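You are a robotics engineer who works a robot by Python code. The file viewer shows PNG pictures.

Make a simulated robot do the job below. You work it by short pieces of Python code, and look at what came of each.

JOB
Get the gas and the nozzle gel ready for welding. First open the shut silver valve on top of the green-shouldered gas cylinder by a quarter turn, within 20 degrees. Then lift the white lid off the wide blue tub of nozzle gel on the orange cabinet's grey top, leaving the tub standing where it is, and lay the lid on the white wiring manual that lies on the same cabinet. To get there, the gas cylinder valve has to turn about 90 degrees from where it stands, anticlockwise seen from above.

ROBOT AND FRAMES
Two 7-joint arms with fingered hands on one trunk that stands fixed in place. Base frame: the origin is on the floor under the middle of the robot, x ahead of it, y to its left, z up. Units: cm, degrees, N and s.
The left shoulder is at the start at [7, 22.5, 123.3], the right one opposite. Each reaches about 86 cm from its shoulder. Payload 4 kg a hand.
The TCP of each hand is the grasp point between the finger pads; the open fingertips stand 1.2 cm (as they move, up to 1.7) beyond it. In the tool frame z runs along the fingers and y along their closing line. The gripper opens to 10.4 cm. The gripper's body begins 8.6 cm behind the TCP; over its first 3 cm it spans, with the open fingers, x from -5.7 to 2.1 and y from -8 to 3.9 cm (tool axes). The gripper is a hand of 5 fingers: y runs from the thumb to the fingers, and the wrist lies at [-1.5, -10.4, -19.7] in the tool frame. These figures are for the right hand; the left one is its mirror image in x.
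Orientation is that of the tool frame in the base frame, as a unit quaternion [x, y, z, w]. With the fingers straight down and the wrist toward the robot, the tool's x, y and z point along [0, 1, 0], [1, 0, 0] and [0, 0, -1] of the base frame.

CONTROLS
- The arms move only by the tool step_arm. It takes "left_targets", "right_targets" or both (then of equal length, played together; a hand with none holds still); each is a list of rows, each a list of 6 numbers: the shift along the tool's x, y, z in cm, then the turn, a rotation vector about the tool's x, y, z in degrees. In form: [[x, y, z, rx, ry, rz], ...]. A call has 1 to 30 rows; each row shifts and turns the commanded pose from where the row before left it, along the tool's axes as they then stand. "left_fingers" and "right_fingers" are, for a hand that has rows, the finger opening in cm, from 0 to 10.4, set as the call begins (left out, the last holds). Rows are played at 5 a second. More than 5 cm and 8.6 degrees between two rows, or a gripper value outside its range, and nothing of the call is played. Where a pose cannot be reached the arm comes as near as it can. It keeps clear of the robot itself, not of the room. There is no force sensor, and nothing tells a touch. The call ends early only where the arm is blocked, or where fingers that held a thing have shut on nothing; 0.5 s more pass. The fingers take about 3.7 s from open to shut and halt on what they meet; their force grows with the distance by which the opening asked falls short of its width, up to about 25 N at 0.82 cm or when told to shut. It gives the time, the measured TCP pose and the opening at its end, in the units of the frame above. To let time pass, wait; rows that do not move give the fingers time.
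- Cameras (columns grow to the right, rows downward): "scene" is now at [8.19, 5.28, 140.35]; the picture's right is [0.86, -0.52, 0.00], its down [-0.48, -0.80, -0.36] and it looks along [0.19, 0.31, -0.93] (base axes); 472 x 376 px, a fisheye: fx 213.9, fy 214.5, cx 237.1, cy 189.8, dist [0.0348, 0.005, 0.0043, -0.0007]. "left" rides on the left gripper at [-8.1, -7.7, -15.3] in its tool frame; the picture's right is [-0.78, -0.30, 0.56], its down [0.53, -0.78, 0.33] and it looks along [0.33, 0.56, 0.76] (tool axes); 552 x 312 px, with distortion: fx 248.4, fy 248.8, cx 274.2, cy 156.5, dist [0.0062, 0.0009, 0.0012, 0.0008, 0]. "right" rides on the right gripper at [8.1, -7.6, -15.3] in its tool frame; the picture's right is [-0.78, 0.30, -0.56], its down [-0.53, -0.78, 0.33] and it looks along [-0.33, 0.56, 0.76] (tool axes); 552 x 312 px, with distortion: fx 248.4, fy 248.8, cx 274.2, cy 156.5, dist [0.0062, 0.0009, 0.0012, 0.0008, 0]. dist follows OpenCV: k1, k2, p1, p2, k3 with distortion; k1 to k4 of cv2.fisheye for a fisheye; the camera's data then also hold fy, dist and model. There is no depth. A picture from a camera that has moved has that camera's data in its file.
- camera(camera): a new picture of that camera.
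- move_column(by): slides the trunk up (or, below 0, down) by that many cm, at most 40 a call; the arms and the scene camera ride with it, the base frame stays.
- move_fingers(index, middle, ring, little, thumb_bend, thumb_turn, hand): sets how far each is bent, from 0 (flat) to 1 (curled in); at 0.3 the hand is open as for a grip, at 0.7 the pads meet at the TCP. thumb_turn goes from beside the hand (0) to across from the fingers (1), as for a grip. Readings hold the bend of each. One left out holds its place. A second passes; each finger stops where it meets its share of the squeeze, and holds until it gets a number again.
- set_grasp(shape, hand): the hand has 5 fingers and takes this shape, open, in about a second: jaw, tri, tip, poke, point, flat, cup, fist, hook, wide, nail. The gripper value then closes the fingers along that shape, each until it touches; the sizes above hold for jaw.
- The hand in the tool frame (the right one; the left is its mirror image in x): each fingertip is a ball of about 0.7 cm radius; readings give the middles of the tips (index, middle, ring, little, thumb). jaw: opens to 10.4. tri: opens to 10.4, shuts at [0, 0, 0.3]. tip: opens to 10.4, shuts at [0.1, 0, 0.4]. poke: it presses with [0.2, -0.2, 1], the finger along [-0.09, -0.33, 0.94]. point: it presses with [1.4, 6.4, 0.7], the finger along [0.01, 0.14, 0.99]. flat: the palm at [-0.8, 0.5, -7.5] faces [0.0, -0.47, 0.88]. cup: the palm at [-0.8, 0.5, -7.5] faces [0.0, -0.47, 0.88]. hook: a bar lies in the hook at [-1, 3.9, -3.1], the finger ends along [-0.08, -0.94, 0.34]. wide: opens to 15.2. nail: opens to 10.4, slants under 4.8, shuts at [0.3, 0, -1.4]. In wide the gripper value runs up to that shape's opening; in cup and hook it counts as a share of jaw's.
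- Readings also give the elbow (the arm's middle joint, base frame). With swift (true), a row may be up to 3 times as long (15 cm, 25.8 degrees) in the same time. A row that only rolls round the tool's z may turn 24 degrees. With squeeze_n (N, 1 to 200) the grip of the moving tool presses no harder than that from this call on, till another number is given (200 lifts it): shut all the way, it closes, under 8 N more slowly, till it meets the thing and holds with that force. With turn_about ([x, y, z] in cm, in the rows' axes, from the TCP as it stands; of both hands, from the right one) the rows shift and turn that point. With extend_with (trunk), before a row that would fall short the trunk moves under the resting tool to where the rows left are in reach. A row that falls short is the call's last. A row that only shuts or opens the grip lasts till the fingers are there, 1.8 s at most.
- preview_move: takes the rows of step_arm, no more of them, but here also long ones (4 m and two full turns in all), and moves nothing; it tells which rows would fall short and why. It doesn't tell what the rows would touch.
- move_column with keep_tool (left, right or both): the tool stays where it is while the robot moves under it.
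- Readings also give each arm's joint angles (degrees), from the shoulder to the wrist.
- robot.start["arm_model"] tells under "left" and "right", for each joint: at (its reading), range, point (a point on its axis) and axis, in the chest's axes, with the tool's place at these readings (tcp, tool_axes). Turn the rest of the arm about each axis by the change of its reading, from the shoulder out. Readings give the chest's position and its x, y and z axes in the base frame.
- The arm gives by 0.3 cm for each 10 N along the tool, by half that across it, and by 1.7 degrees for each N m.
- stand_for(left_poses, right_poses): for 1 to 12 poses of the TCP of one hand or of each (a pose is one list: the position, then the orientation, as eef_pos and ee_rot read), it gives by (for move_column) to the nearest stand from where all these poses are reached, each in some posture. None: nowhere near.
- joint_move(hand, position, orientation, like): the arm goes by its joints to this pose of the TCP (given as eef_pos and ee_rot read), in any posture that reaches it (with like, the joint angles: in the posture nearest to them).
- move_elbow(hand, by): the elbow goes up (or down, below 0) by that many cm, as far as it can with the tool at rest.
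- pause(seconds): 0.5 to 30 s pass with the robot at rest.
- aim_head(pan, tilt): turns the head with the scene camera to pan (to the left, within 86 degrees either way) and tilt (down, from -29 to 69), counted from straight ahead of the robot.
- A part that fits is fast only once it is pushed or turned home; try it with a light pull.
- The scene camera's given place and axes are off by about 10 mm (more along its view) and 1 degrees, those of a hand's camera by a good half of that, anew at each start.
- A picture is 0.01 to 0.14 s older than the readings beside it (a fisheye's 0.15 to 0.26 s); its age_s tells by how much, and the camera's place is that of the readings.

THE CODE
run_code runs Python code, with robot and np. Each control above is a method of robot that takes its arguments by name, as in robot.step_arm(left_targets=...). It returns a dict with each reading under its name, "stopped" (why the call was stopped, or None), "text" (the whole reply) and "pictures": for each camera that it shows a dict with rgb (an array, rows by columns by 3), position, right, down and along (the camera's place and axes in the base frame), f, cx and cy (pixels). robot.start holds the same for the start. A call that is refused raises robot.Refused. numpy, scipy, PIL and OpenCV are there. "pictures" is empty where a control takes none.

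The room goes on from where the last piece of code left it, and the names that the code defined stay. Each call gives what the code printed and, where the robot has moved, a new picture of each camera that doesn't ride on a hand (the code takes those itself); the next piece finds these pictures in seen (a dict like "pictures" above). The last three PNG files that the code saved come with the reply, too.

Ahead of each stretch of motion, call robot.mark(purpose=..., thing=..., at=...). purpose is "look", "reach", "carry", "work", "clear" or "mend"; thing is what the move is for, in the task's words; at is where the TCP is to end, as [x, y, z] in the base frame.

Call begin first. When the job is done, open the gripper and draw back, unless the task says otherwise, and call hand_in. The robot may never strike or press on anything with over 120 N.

Request:
begin()

```text
The code runs in /workdir/runs/start0.
time_s: 0.0
left_eef_pos: [37.21, 47.58, 122.32]
left_ee_rot: [0.707, 0.708, 0.0, 0.0]
left_width: 10.37
left_shape: jaw
left_bend: [0.3, 0.3, 0.3, 0.3, 0.3, 0.97]
left_fingertips: [[-0.68, 5.84, 0.32], [1.11, 5.91, 0.41], [2.8, 6.04, 0.0], [4.34, 5.72, -1.95], [-0.04, -5.88, 0.21]]
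left_joint angles: [-14.3, 79.7, 62.3, 114.3, 88.4, -102.2, 15.5]
left_elbow: [6.88, 55.17, 119.15]
right_eef_pos: [51.85, 1.81, 124.97]
right_ee_rot: [0.707, 0.707, 0.0, 0.0]
right_width: 10.36
right_shape: jaw
right_bend: [0.3, 0.3, 0.3, 0.3, 0.3, 0.97]
right_fingertips: [[0.56, 5.83, 0.34], [-1.14, 5.95, 0.42], [-2.78, 5.88, -0.06], [-4.3, 5.73, -1.91], [-0.04, -5.83, 0.26]]
right_joint angles: [112.2, 15.1, -77.8, 94.3, -103.8, 99.0, -103.4]
right_elbow: [36.85, -29.29, 135.88]
trunk travel left (down, up): [-72.8, 21.2]
chest position: [-0.06, -0.03, 123.2]
chest axes: [[1.0, 0.0004, -0.0002], [-0.0004, 1.0, -0.0002], [0.0002, 0.0002, 1.0]]
head pan, tilt: [58.9, 68.8]
at 0 s; pictures: scene
```

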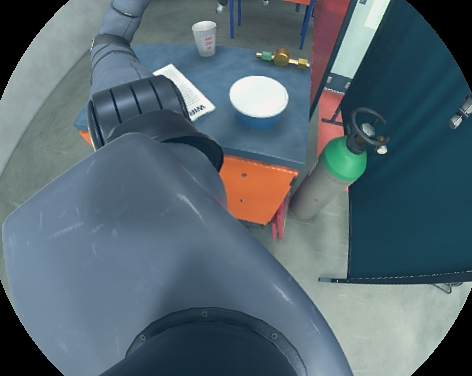

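```python
import numpy as np, cv2, json
from PIL import Image
print({k:(v if k!='pictures' else None) for k,v in robot.start.items()})
def save(p,name,s=2,crop=None):
    im=p['rgb']
    if crop: im=im[crop[1]:crop[3],crop[0]:crop[2]]
    im=cv2.resize(np.ascontiguousarray(im),None,fx=s,fy=s,interpolation=cv2.INTER_CUBIC)
    Image.fromarray(im).save(name)
P={}
for c in ['scene','left','right']:
    r=robot.camera(camera=c)
    P[c]=r['pictures'][c]
    print({k:v for k,v in P[c].items() if k!='rgb'})
    save(P[c],c+'.png',3 if c=='scene' else 2)
```

```text
{'stopped': None, 'text': 'time_s: 0.0\nleft_eef_pos: [37.21, 47.58, 122.32]\nleft_ee_rot: [0.707, 0.708, 0.0, 0.0]\nleft_width: 10.37\nleft_shape: jaw\nleft_bend: [0.3, 0.3, 0.3, 0.3, 0.3, 0.97]\nleft_fingertips: [[-0.68, 5.84, 0.32], [1.11, 5.91, 0.41], [2.8, 6.04, 0.0], [4.34, 5.72, -1.95], [-0.04, -5.88, 0.21]]\nleft_joint angles: [-14.3, 79.7, 62.3, 114.3, 88.4, -102.2, 15.5]\nleft_elbow: [6.88, 55.17, 119.15]\nright_eef_pos: [51.85, 1.81, 124.97]\nright_ee_rot: [0.707, 0.707, 0.0, 0.0]\nright_width: 10.36\nright_shape: jaw\nright_bend: [0.3, 0.3, 0.3, 0.3, 0.3, 0.97]\nright_fingertips: [[0.56, 5.83, 0.34], [-1.14, 5.95, 0.42], [-2.78, 5.88, -0.06], [-4.3, 5.73, -1.91], [-0.04, -5.83, 0.26]]\nright_joint angles: [112.2, 15.1, -77.8, 94.3, -103.8, 99.0, -103.4]\nright_elbow: [36.85, -29.29, 135.88]\ntrunk travel left (down, up): [-72.8, 21.2]\nchest position: [-0.06, -0.03, 123.2]\nchest axes: [[1.0, 0.0004, -0.0002], [-0.0004, 1.0, -0.0002], [0.0002, 0.0002, 1.0]]\nhead pan, tilt: [58.9, 68.8]', 'time_s': 0.0, 'left_eef_pos': [37.21, 47.58, 122.32], 'left_ee_rot': [0.707, 0.708, 0.0, 0.0], 'left_width': 10.37, 'left_shape': 'jaw', 'left_bend': [0.3, 0.3, 0.3, 0.3, 0.3, 0.97], 'left_fingertips': [[-0.68, 5.84,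 0.32], [1.11, 5.91, 0.41], [2.8, 6.04, 0.0], [4.34, 5.72, -1.95], [-0.04, -5.88, 0.21]], 'left_joint angles': [-14.3, 79.7, 62.3, 114.3, 88.4, -102.2, 15.5], 'left_elbow': [6.88, 55.17, 119.15], 'right_eef_pos': [51.85, 1.81, 124.97], 'right_ee_rot': [0.707, 0.707, 0.0, 0.0], 'right_width': 10.36, 'right_shape': 'jaw', 'right_bend': [0.3, 0.3, 0.3, 0.3, 0.3, 0.97], 'right_fingertips': [[0.56, 5.83, 0.34], [-1.14, 5.95, 0.42], [-2.78, 5.88, -0.06], [-4.3, 5.73, -1.91], [-0.04, -5.83, 0.26]], 'right_joint angles': [112.2, 15.1, -77.8, 94.3, -103.8, 99.0, -103.4], 'right_elbow': [36.85, -29.29, 135.88], 'trunk travel left (down, up)': [-72.8, 21.2], 'chest position': [-0.06, -0.03, 123.2], 'chest axes': [[1.0, 0.0004, -0.0002], [-0.0004, 1.0, -0.0002], [0.0002, 0.0002, 1.0]], 'head pan, tilt': [58.9, 68.8], 'pictures': None, 'arm_model': {'left': {'at': [-14.34, 79.72, 62.27, 114.34, 88.42, -102.16, 15.5], 'range': [[-66.0, 170.0], [-23.0, 147.0], [-147.0, 147.0], [2.0, 144.0], [-164.0, 164.0], [-115.0, 115.0], [-172.0, 172.0]], 'point': [[6.98, 15.48, 0.01], [6.98, 22.48, 0.01], [6.54, 32.22, -1.7], [6.86, 55.26, -4.23], [13.53, 54.59, 3.35], [26.71, 49.07, 18.85], [30.02, 49.07, 14.45]], 'axis': [[0.0, -1.0, -0.0002], [0.9689, 0.0, -0.2475], [0.0442, -0.984, 0.1727], [0.7443, -0.0829, -0.6627], [-0.6254, 0.2617, -0.7351], [-0.2137, -0.9635, -0.1612], [-0.602, -0.0001, 0.7985]], 'slides': [False, False, False, False, False, False, False], 'tcp': [37.16, 47.58, -0.88], 'tool_axes': [[0.0003, 1.0, 0.0004], [1.0, -0.0003, 0.0002], [0.0002, 0.0004, -1.0]]}, 'right': {'at': [112.22, 15.12, -77.82, 94.25, -103.75, 99.03, -103.44], 'range': [[-66.0, 170.0], [-23.0, 147.0], [-147.0, 147.0], [2.0, 144.0], [-164.0, 164.0], [-115.0, 115.0], [-172.0, 172.0]], 'point': [[6.98, -15.52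, 0.0], [6.98, -22.52, 0.0], [15.83, -25.11, 3.62], [36.78, -29.25, 12.64], [39.48, -20.1, 16.03], [41.36, 0.15, 21.59], [44.67, 0.15, 17.2]], 'axis': [[0.0, -1.0, -0.0002], [0.3783, 0.0002, -0.9257], [0.8936, -0.2608, 0.3652], [-0.4207, -0.2038, 0.884], [0.0895, 0.9604, 0.264], [-0.7769, 0.2332, -0.5849], [0.6015, 0.0002, -0.7989]], 'slides': [False, False, False, False, False, False, False], 'tcp': [51.8, 1.65, 1.87], 'tool_axes': [[0.0005, 1.0, 0.0006], [1.0, -0.0005, -0.0004], [-0.0004, 0.0006, -1.0]]}}}
{'position': array([  8.19,   5.28, 140.35]), 'right': array([ 0.8565, -0.5161,  0.    ]), 'down': array([-0.4811, -0.7984, -0.3621]), 'along': array([ 0.1869,  0.3102, -0.9321]), 'f': 213.9, 'cx': 237.1, 'cy': 189.8, 'fy': 214.5, 'dist': array([ 0.0348,  0.005 ,  0.0043, -0.0007]), 'model': 'fisheye', 'age_s': 0.181}
{'position': array([ 29.54,  39.44, 137.52]), 'right': array([-0.2957, -0.7764, -0.5565]), 'down': array([-0.7775,  0.5342, -0.3321]), 'along': array([ 0.5551,  0.3345, -0.7616]), 'f': 248.4, 'cx': 274.2, 'cy': 156.5, 'fy': 248.8, 'dist': array([0.0062, 0.0009, 0.0012, 0.0008, 0.    ]), 'model': 'radial', 'age_s': 0.037}
{'position': array([ 44.29,   9.89, 140.27]), 'right': array([ 0.2971, -0.7759,  0.5565]), 'down': array([-0.7772, -0.5351, -0.3311]), 'along': array([ 0.5547, -0.3341, -0.762 ]), 'f': 248.4, 'cx': 274.2, 'cy': 156.5, 'fy': 248.8, 'dist': array([0.0062, 0.0009, 0.0012, 0.0008, 0.    ]), 'model': 'radial', 'age_s': 0.018}
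at 0 s; pictures: scene.png, left.png, right.png
```

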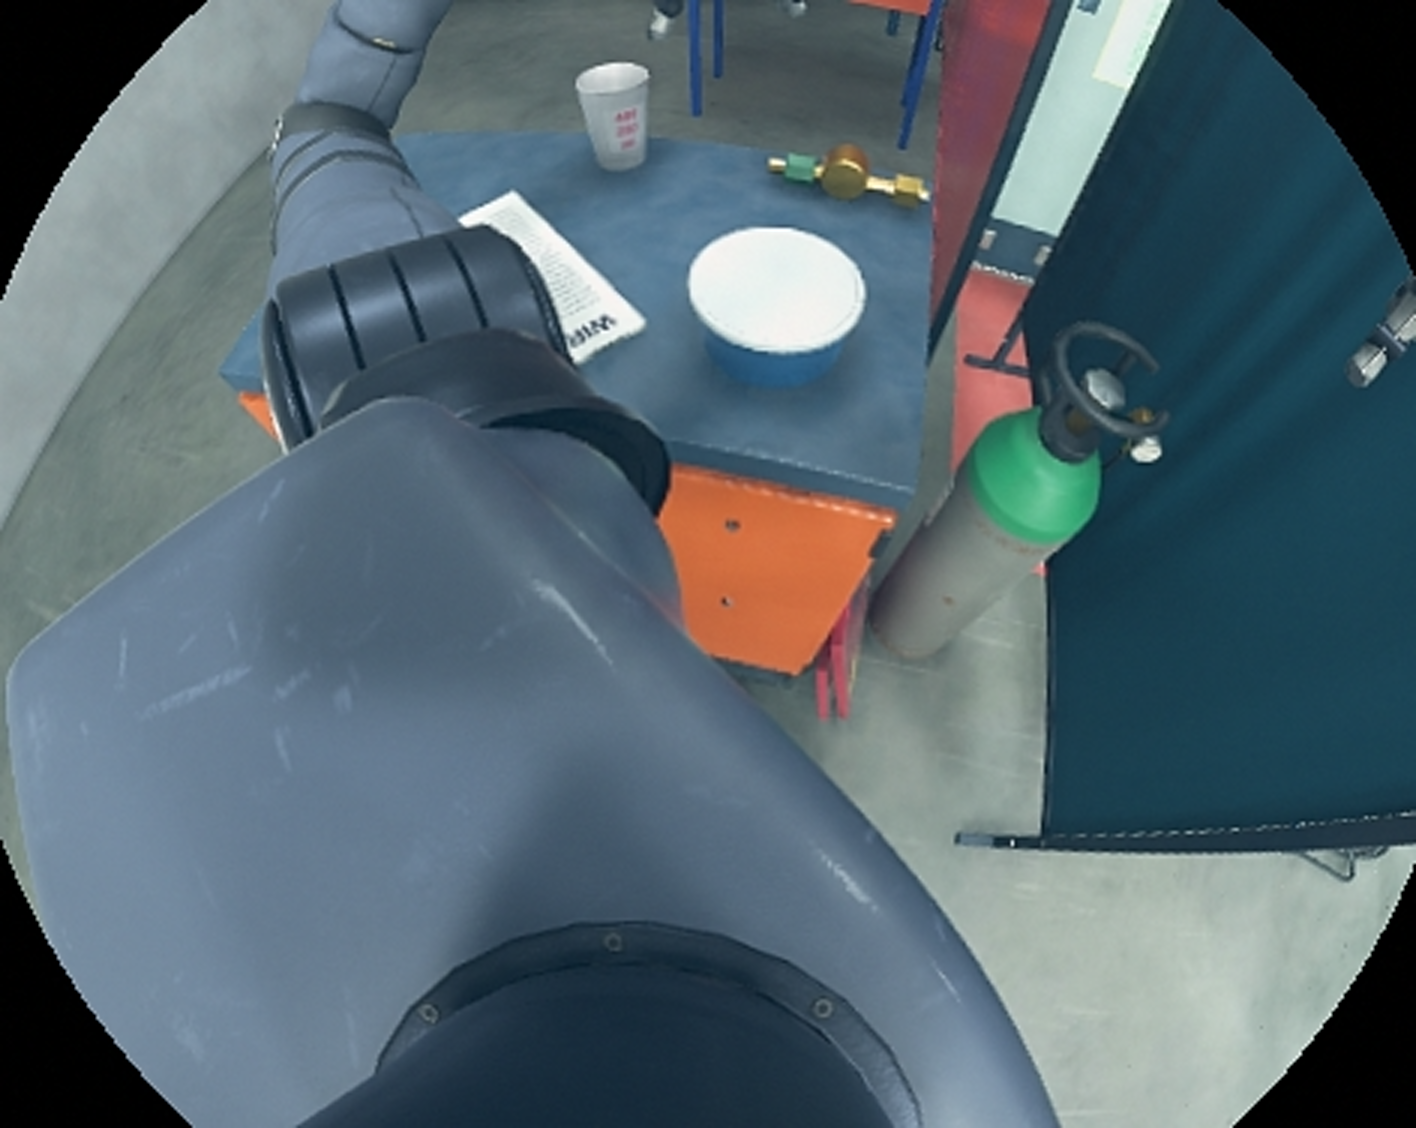

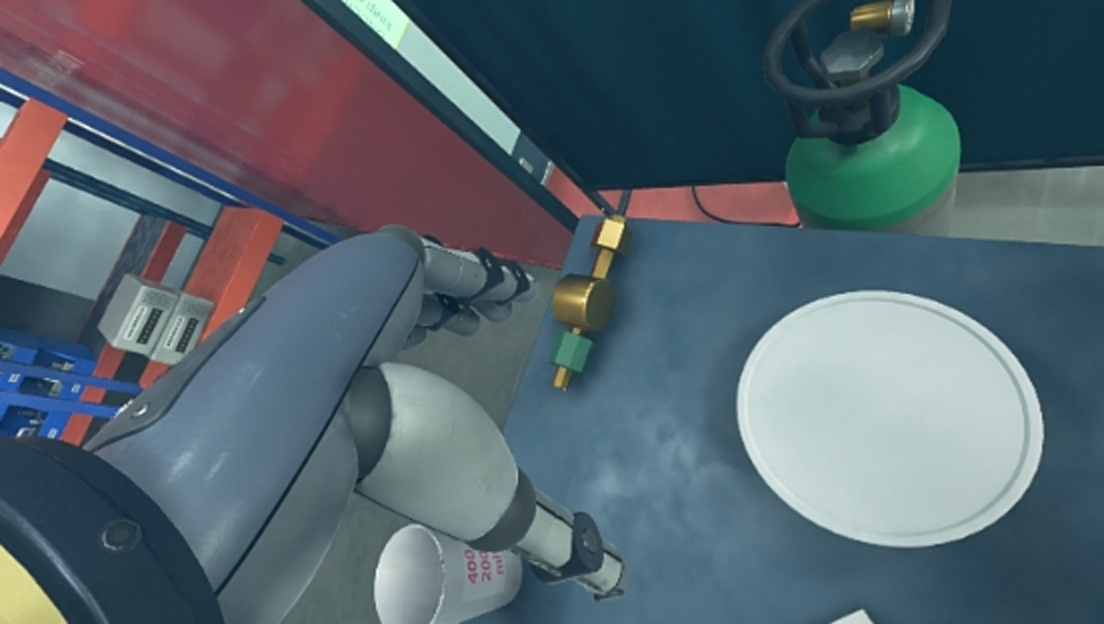

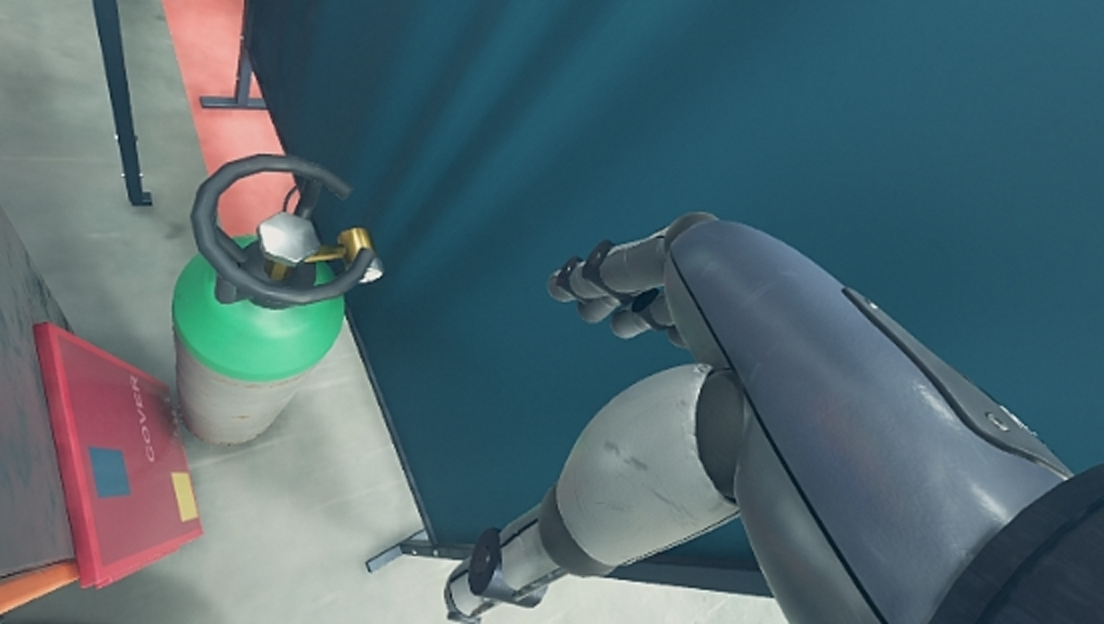

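```python
from scipy.spatial.transform import Rotation as Rot
from scipy.optimize import least_squares
np.set_printoptions(precision=2,suppress=True,linewidth=150)
def Kof(p): return np.array([[p['f'],0,p['cx']],[0,p['fy'],p['cy']],[0,0,1.]])
def Rof(p): return np.stack([p['right'],p['down'],p['along']],1)
def ray(p,uv):
    a=np.array(uv,float).reshape(-1,1,2)
    if p['model']=='fisheye': n=cv2.fisheye.undistortPoints(a,Kof(p),np.array(p['dist'],float))
    else: n=cv2.undistortPoints(a,Kof(p),np.array(p['dist'],float))
    n=n.reshape(-1,2); d=np.c_[n,np.ones(len(n))]@Rof(p).T
    d/=np.linalg.norm(d,axis=1)[:,None]
    return d[0] if np.ndim(uv)==1 else d
def proj(p,X):
    X=np.array(X,float); Y=(X.reshape(-1,3)-p['position'])@Rof(p)
    if p['model']=='fisheye':
        r=np.hypot(Y[:,0],Y[:,1]); th=np.arctan2(r,Y[:,2]); k=p['dist']
        td=th*(1+k[0]*th**2+k[1]*th**4+k[2]*th**6+k[3]*th**8)
        u=np.c_[p['f']*td*Y[:,0]/r+p['cx'],p['fy']*td*Y[:,1]/r+p['cy']]
    else:
        u=cv2.projectPoints(Y,np.zeros(3),np.zeros(3),Kof(p),np.array(p['dist'],float))[0].reshape(-1,2)
    return u[0] if X.ndim==1 else u
def tri(obs):
    A=np.zeros((3,3));b=np.zeros(3)
    for p,uv in obs:
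        d=ray(p,uv);M=np.eye(3)-np.outer(d,d);A+=M;b+=M@p['position']
    X=np.linalg.solve(A,b)
    return X,[proj(p,X)-np.array(uv) for p,uv in obs]
def onz(p,uv,z):
    d=ray(p,uv);o=p['position']
    if d.ndim==1: return o+d*(z-o[2])/d[2]
    return o+d*((z-o[2])/d[:,2])[:,None]
def zoom(p,crop,s,name=None,pts=None,grid=10,gam=1.0):
    im=p['rgb'][crop[1]:crop[3],crop[0]:crop[2]]
    im=(255*(im/255.)**gam).astype(np.uint8)
    im=cv2.resize(np.ascontiguousarray(im),None,fx=s,fy=s,interpolation=cv2.INTER_CUBIC)
    if grid:
        for u in range((crop[0]//grid+1)*grid,crop[2],grid):
            x=int((u-crop[0]+.5)*s);cv2.line(im,(x,0),(x,8),(255,255,0),1);cv2.putText(im,str(u),(x-12,20),0,.38,(255,255,0),1)
            for v in range((crop[1]//grid+1)*grid,crop[3],grid):
                cv2.circle(im,(x,int((v-crop[1]+.5)*s)),1,(255,255,0),-1)
        for v in range((crop[1]//grid+1)*grid,crop[3],grid):
            y=int((v-crop[1]+.5)*s);cv2.line(im,(0,y),(8,y),(255,255,0),1);cv2.putText(im,str(v),(10,y+4),0,.38,(255,255,0),1)
    if pts is not None:
        for u in proj(p,np.array(pts).reshape(-1,3)):
            if np.all(np.abs(u)<5000): cv2.circle(im,(int((u[0]-crop[0]+.5)*s),int((u[1]-crop[1]+.5)*s)),2,(255,0,0),-1)
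    if name: Image.fromarray(im).save(name)
    return im
def avg(c,n=6):
    ps=[robot.camera(camera=c)['pictures'][c] for i in range(n)]
    p=dict(ps[-1]);p['rgb']=np.mean([q['rgb'].astype(float) for q in ps],0).round().astype(np.uint8);return p
zoom(P['scene'],(315,95,405,190),10,'a.png',gam=.8)
zoom(P['left'],(370,0,490,100),9,'b.png',gam=.7)
zoom(P['right'],(80,65,200,175),9,'c.png',gam=.8)
```

```text
at 0 s; pictures: a.png, b.png, c.png
```

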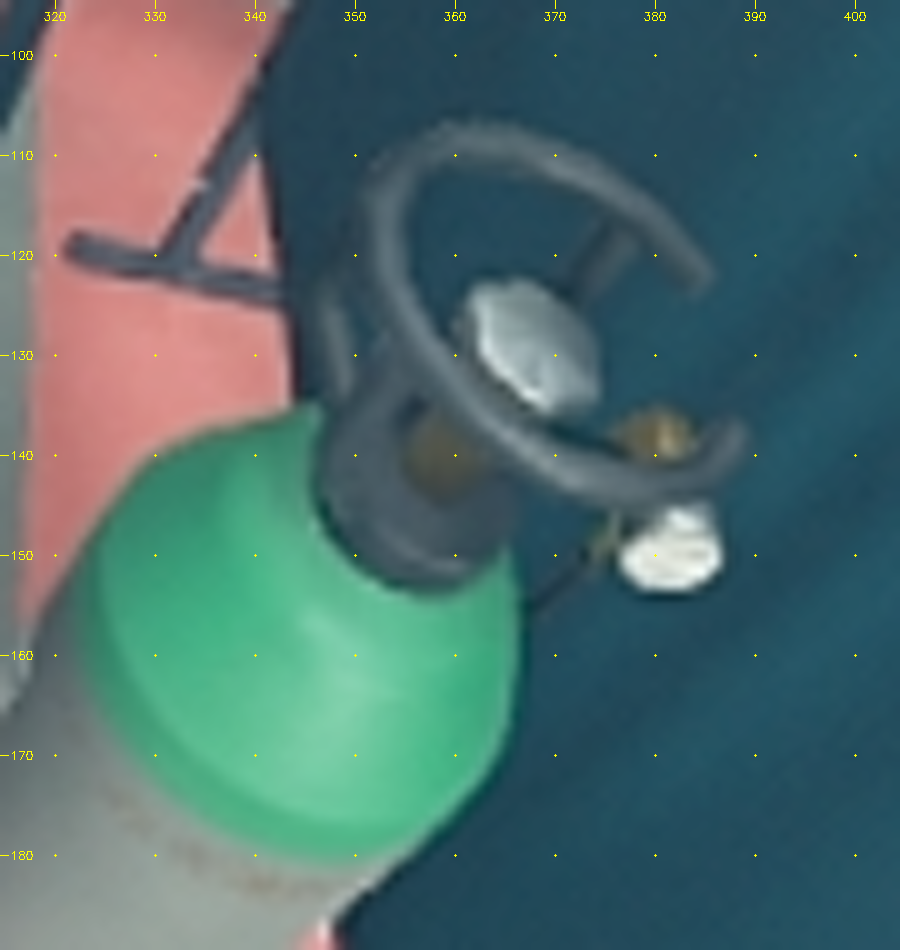

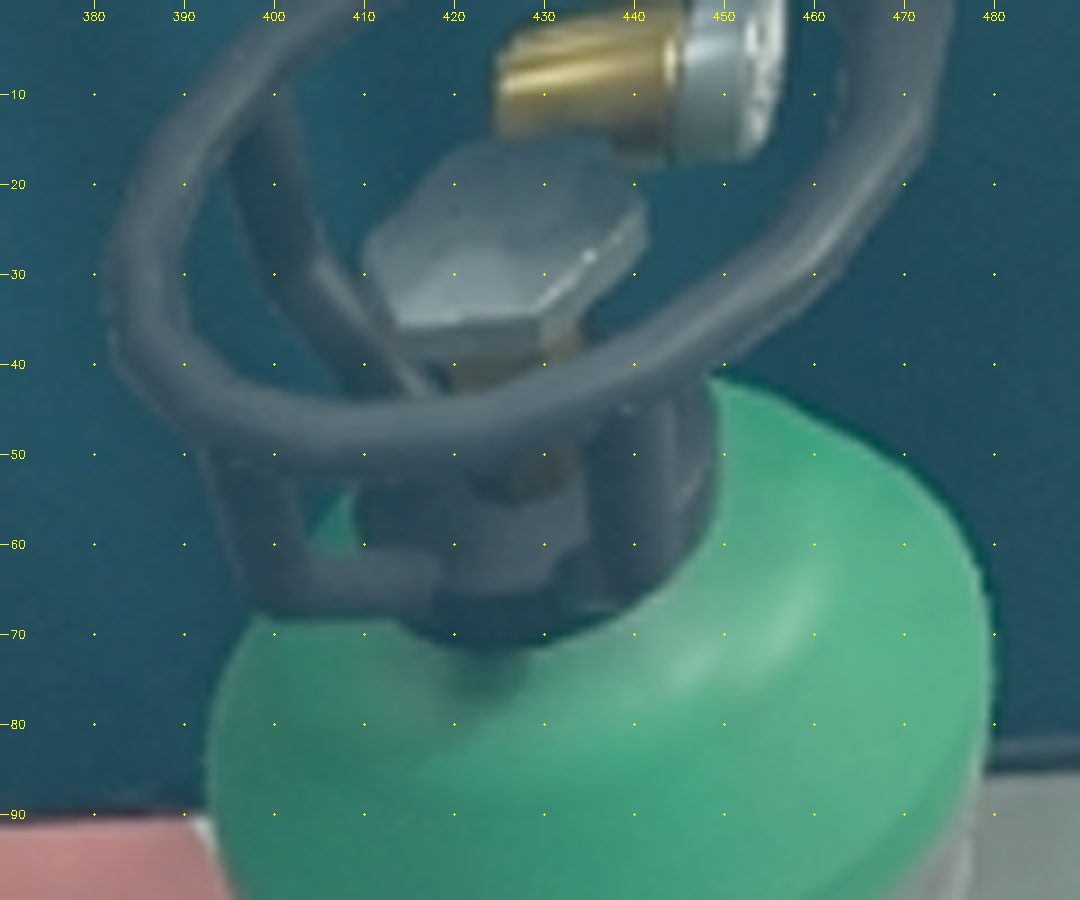

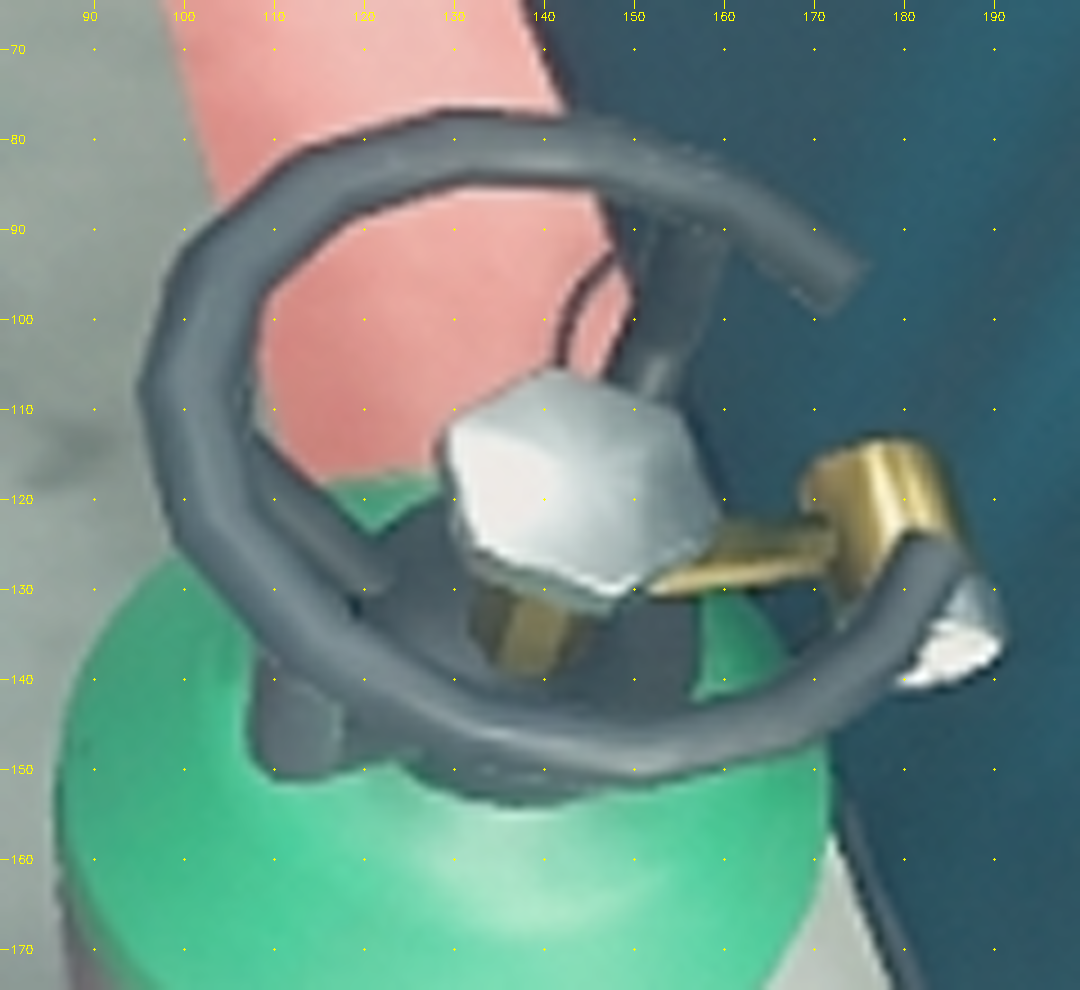

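```python
S,L,R=P['scene'],P['left'],P['right']
V,e=tri([(S,(367.7,129)),(L,(425.8,24.5)),(R,(143.8,117.7))]);print(V,e)
print(tri([(L,(425.8,24.5)),(R,(143.8,117.7))]))
hexR=[(141.3,105.3),(154.3,109.8),(159,122.5),(147.3,130.5),(132.7,125.6),(128.7,112.6)]
hexL=[(410,27),(420.5,16),(436,14.5),(441,22),(430,34.5),(414,35.7)]
for p,h in((R,hexR),(L,hexL)):
    X=onz(p,h,V[2]);c=X.mean(0);print(c,np.linalg.norm(X-c,axis=1),np.degrees(np.arctan2(*(X-c)[:,1::-1].T)))
ringR=[(173,96),(160,86),(145,81.5),(130,81),(116,85.5),(105,95),(101.5,108),(104,121),(117,136),(132,144.5),(149,147),(167,143),(177,136),(183,126)]
ringL=[(406,1),(396,9),(388,20),(385.5,30),(388,39),(396,45),(410,47.5),(425,46),(445,38),(458,29),(468,13),(469,2)]
ringS=[(385,122),(378,115.5),(370,111),(362,108.5),(355.5,110.5),(353,117),(355,126),(361,135),(370,141),(379,143),(385,141.5),(388,138)]
def fitcirc(obs,x0):
    def res(x):
        return np.concatenate([np.linalg.norm(onz(p,u,x[2])[:,:2]-x[:2],axis=1)-x[3] for p,u in obs])
    s=least_squares(res,x0);return s.x,np.abs(s.fun).mean()
print(fitcirc([(R,ringR),(L,ringL),(S,ringS)],[*V,7]))
rg,_=fitcirc([(R,ringR),(L,ringL)],[*V,7]);print(rg,_)
X=onz(R,ringR,rg[2])-rg[:3];print(np.degrees(np.arctan2(X[:,1],X[:,0])))
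zoom(S,(130,10,330,180),6,'a.png',gam=1.2)
zoom(L,(260,90,552,312),4,'b.png',gam=1.2,grid=20)
```

```text
[70.51 18.02 88.52] [array([ 3.58, -0.69]), array([-1.62,  4.57]), array([-2.02,  2.01])]
(array([70.42, 17.74, 89.69]), [array([-0.55, -0.25]), array([-0.08,  0.56])])
[71.2  17.94 88.52] [2.85 2.92 2.93 2.92 2.93 2.88] [  42.47  -10.2   -72.7  -136.8   167.35  107.44]
[71.31 17.34 88.52] [2.89 2.94 2.75 2.84 3.01 2.87] [  44.48  -16.18  -78.49 -131.72  164.44  102.8 ]
(array([71.28, 17.97, 89.8 ,  7.37]), np.float64(0.5749675536874421))
[70.68 17.74 91.42  7.22] 0.10825794131914589
[ -14.27   10.55   32.88   54.32   76.5    99.89  122.35  143.02  170.46 -167.01 -144.07 -116.14  -94.94  -72.84]
at 0 s; pictures: a.png, b.png
```

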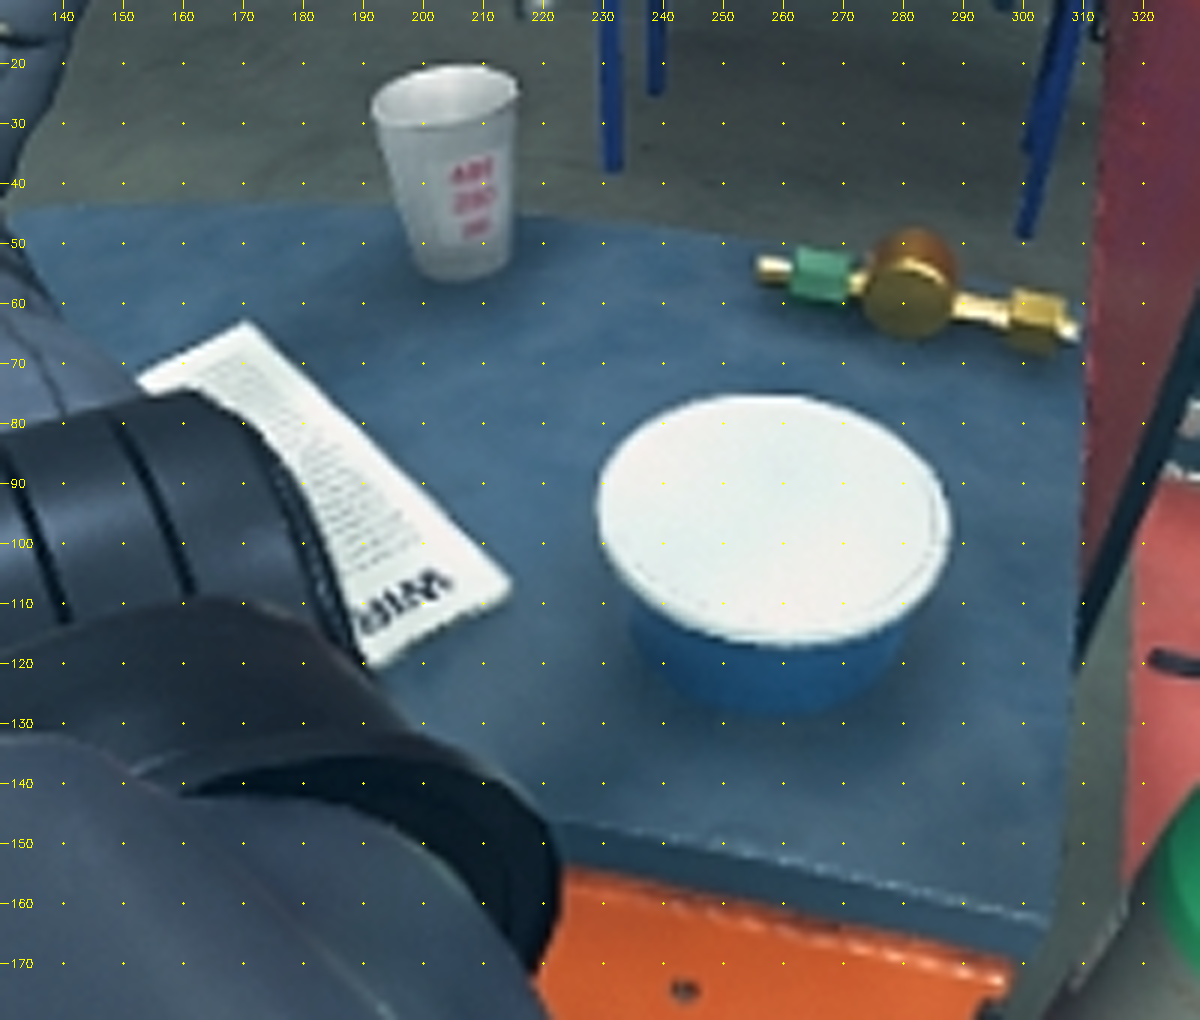

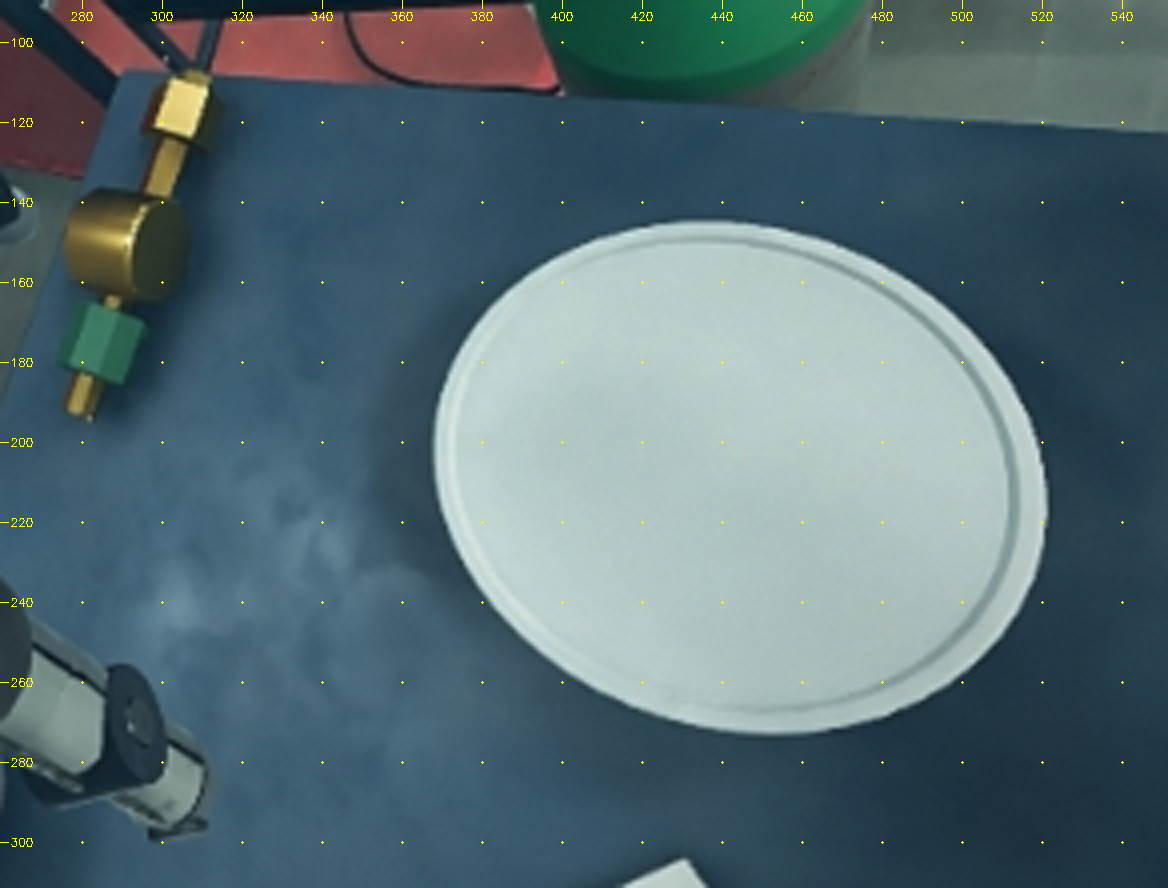

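```python
def contour(p,seed,thr,ch=0):
    g=cv2.resize(p['rgb'][:,:,ch],None,fx=4,fy=4,interpolation=cv2.INTER_LINEAR)
    m=(g>thr).astype(np.uint8);n,lab=cv2.connectedComponents(m)
    m=(lab==lab[int(seed[1]*4),int(seed[0]*4)]).astype(np.uint8)
    c=max(cv2.findContours(m,cv2.RETR_EXTERNAL,cv2.CHAIN_APPROX_NONE)[0],key=len)[:,0]
    return (c[::8]+.5)/4-.5
cL=contour(L,(440,210),120);cS=contour(S,(258,95),160)
print(fitcirc([(L,cL),(S,cS)],[35,40,95,10]))
for z in (86,88,90,92,94,96):
    for p,c in((L,cL),(S,cS)):
        X=onz(p,c,z)[:,:2];s=least_squares(lambda x:np.linalg.norm(X-x[:2],axis=1)-x[2],[*X.mean(0),10]);print(z,s.x,round(s.fun.std(),3),end=' | ')
    print()
print('manual corner',tri([(S,(214.7,106.3)),(L,(430.5,304))]))
print('reg end',tri([(S,(256,54)),(L,(279,193))]))
print('green',tri([(S,(266.3,55.3)),(L,(285,175))]))
print('reg body',tri([(S,(281,57)),(L,(291,150.5))]))
print('nut',tri([(S,(302,63)),(L,(305,118))]))
```

```text
(array([ 36.09,  37.79, 100.59,   7.87]), np.float64(0.44864129632405825))
86 [39.24 36.85 10.97] 0.019 | 86 [44.55 50.73 10.7 ] 0.134 | 
88 [38.87 36.95 10.55] 0.019 | 88 [43.21 49.06 10.31] 0.129 | 
90 [38.49 37.05 10.12] 0.018 | 90 [41.87 47.39  9.91] 0.124 | 
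92 [38.11 37.15  9.7 ] 0.017 | 92 [40.53 45.72  9.52] 0.119 | 
94 [37.74 37.25  9.27] 0.016 | 94 [39.19 44.04  9.13] 0.115 | 
96 [37.36 37.35  8.84] 0.016 | 96 [37.86 42.37  8.73] 0.11 | 
manual corner (array([25.89, 45.32, 94.47]), [array([3.22, 0.13]), array([0.44, 8.11])])
reg end (array([50.13, 59.75, 96.43]), [array([ 3.36, -0.68]), array([0.26, 6.16])])
green (array([52.44, 56.81, 97.03]), [array([ 3.46, -0.93]), array([0.64, 6.31])])
reg body (array([56.16, 53.37, 97.5 ]), [array([ 3.4, -1.2]), array([1.07, 6.19])])
nut (array([60.97, 47.75, 97.4 ]), [array([ 3.16, -1.42]), array([1.41, 5.82])])
at 0 s; pictures: none, as the robot has not moved
```

```python
robot.mark(purpose="look",thing="gas cylinder valve",at=[37.21,47.58,122.32])
r=robot.aim_head(pan=30,tilt=40);print(r['text'])
S1=avg('scene',4);print({k:v for k,v in S1.items() if k!='rgb'})
save(S1,'a.png',3)
```

```text
time_s: 1.3
left_eef_pos: [37.22, 47.61, 122.3]
left_ee_rot: [0.707, 0.708, 0.0, 0.0]
left_width: 10.37
left_shape: jaw
left_bend: [0.3, 0.3, 0.3, 0.3, 0.3, 0.97]
left_fingertips: [[-0.68, 5.84, 0.32], [1.11, 5.91, 0.41], [2.8, 6.04, 0.0], [4.34, 5.72, -1.95], [-0.04, -5.88, 0.21]]
left_joint angles: [-14.3, 79.7, 62.3, 114.3, 88.4, -102.2, 15.4]
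left_elbow: [6.88, 55.17, 119.15]
right_eef_pos: [51.87, 1.81, 124.97]
right_ee_rot: [0.707, 0.707, 0.0, 0.0]
right_width: 10.36
right_shape: jaw
right_bend: [0.3, 0.3, 0.3, 0.3, 0.3, 0.97]
right_fingertips: [[0.56, 5.83, 0.34], [-1.14, 5.95, 0.42], [-2.78, 5.88, -0.06], [-4.3, 5.73, -1.91], [-0.04, -5.83, 0.26]]
right_joint angles: [112.2, 15.1, -77.8, 94.2, -103.8, 99.0, -103.5]
right_elbow: [36.85, -29.29, 135.88]
trunk travel left (down, up): [-72.8, 21.2]
chest position: [-0.06, -0.02, 123.2]
chest axes: [[1.0, 0.0, -0.0001], [0.0, 1.0, -0.0002], [0.0001, 0.0002, 1.0]]
head pan, tilt: [30.1, 39.9]
{'position': array([ 13.38,   4.88, 144.41]), 'right': array([ 0.5 , -0.87,  0.  ]), 'down': array([-0.56, -0.32, -0.77]), 'along': array([ 0.66,  0.38, -0.64]), 'f': 213.9, 'cx': 237.1, 'cy': 189.8, 'fy': 214.5, 'dist': array([ 0.03,  0.01,  0.  , -0.  ]), 'model': 'fisheye', 'age_s': 0.194}
at 1 s; pictures: scene, a.png
```

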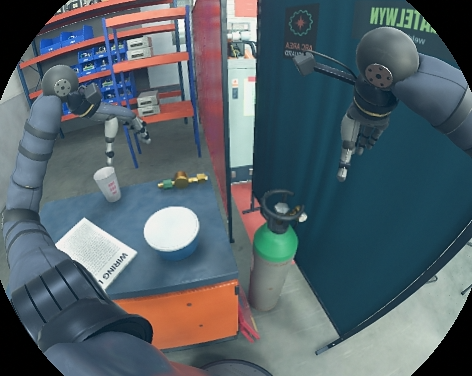

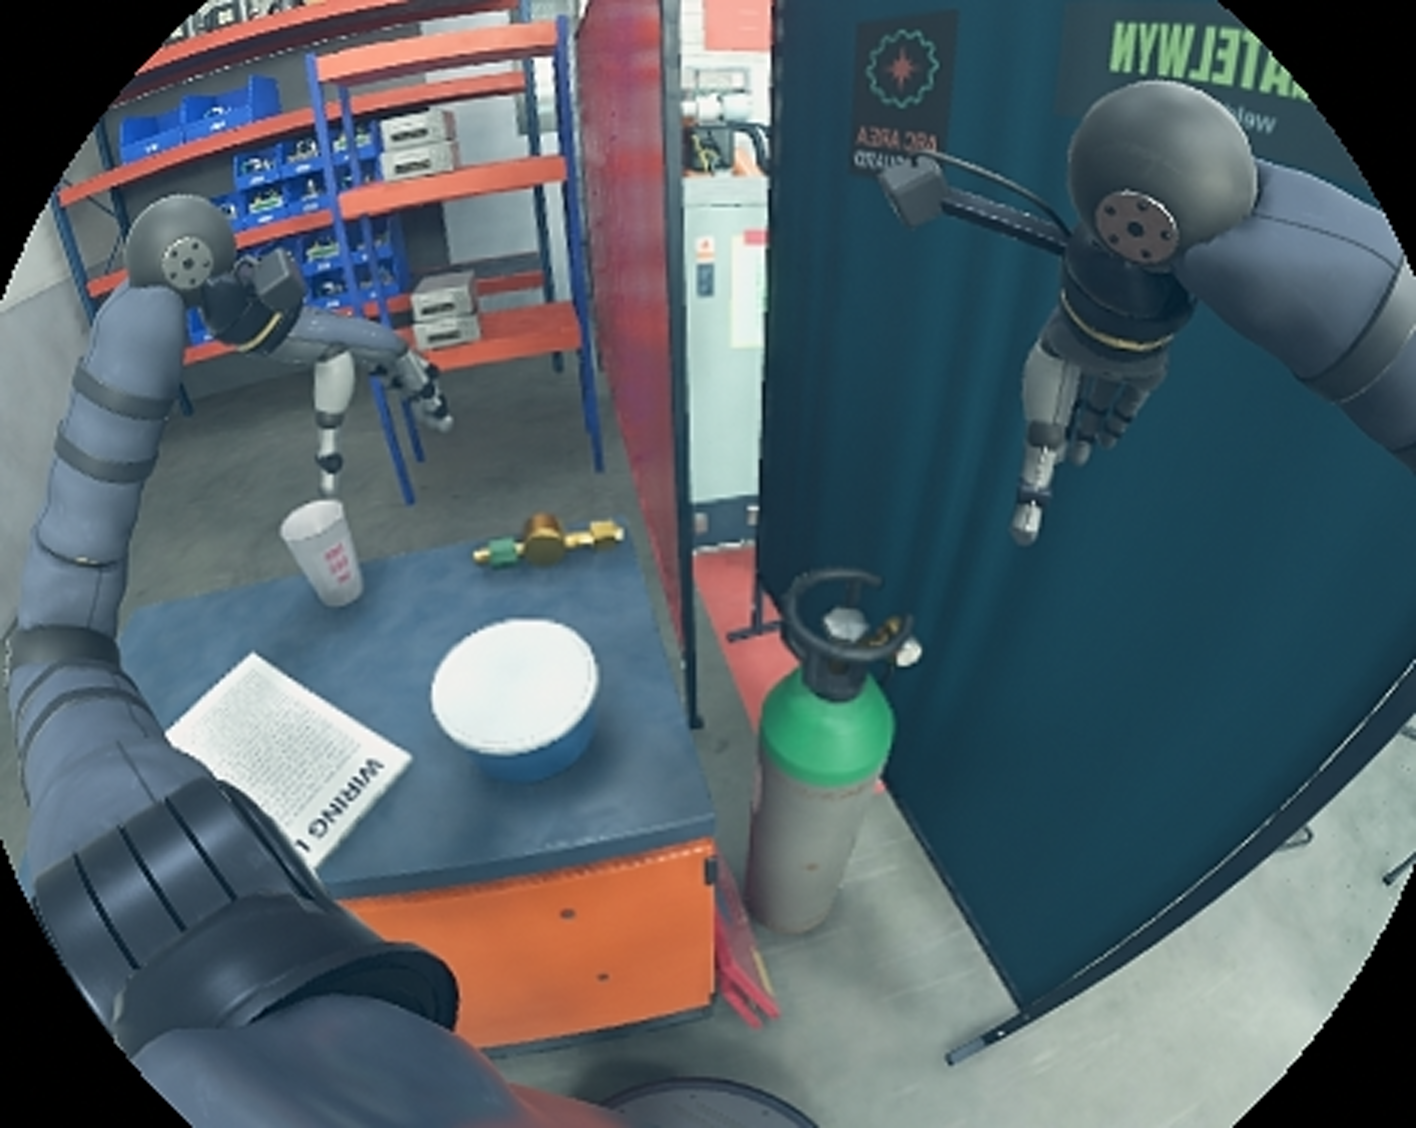

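```python
st=r
def pose(r,h): return np.array(r[h+'_eef_pos'],float),Rot.from_quat(r[h+'_ee_rot'])
def tips(r,h):
    p,q=pose(r,h);return p+q.apply(np.array(r[h+'_fingertips']))
r0=r
print('curtain',onz(S1,[(341,337),(296,259),(253,210),(316,352)],0))
print('red',onz(S1,[(232,240)],0))
a=zoom(S1,(95,105,165,175),8,pts=tips(r,'left'));b=zoom(S1,(325,120,395,190),8,pts=tips(r,'right'))
Image.fromarray(np.hstack([a,b])).save('a.png')
a=zoom(L,(190,110,330,312),4,pts=tips(r,'left'));b=zoom(R,(210,110,350,312),4,pts=tips(r,'right'))
Image.fromarray(np.hstack([a,b])).save('b.png')
zoom(S1,(40,155,320,310),5,'c.png')
```

```text
curtain [[ 67.13 -42.63   0.  ]
 [112.42   8.5    0.  ]
 [144.33  63.32   0.  ]
 [ 51.48 -29.83   0.  ]]
red [[104.24  62.43   0.  ]]
at 1 s; pictures: a.png, b.png, c.png
```

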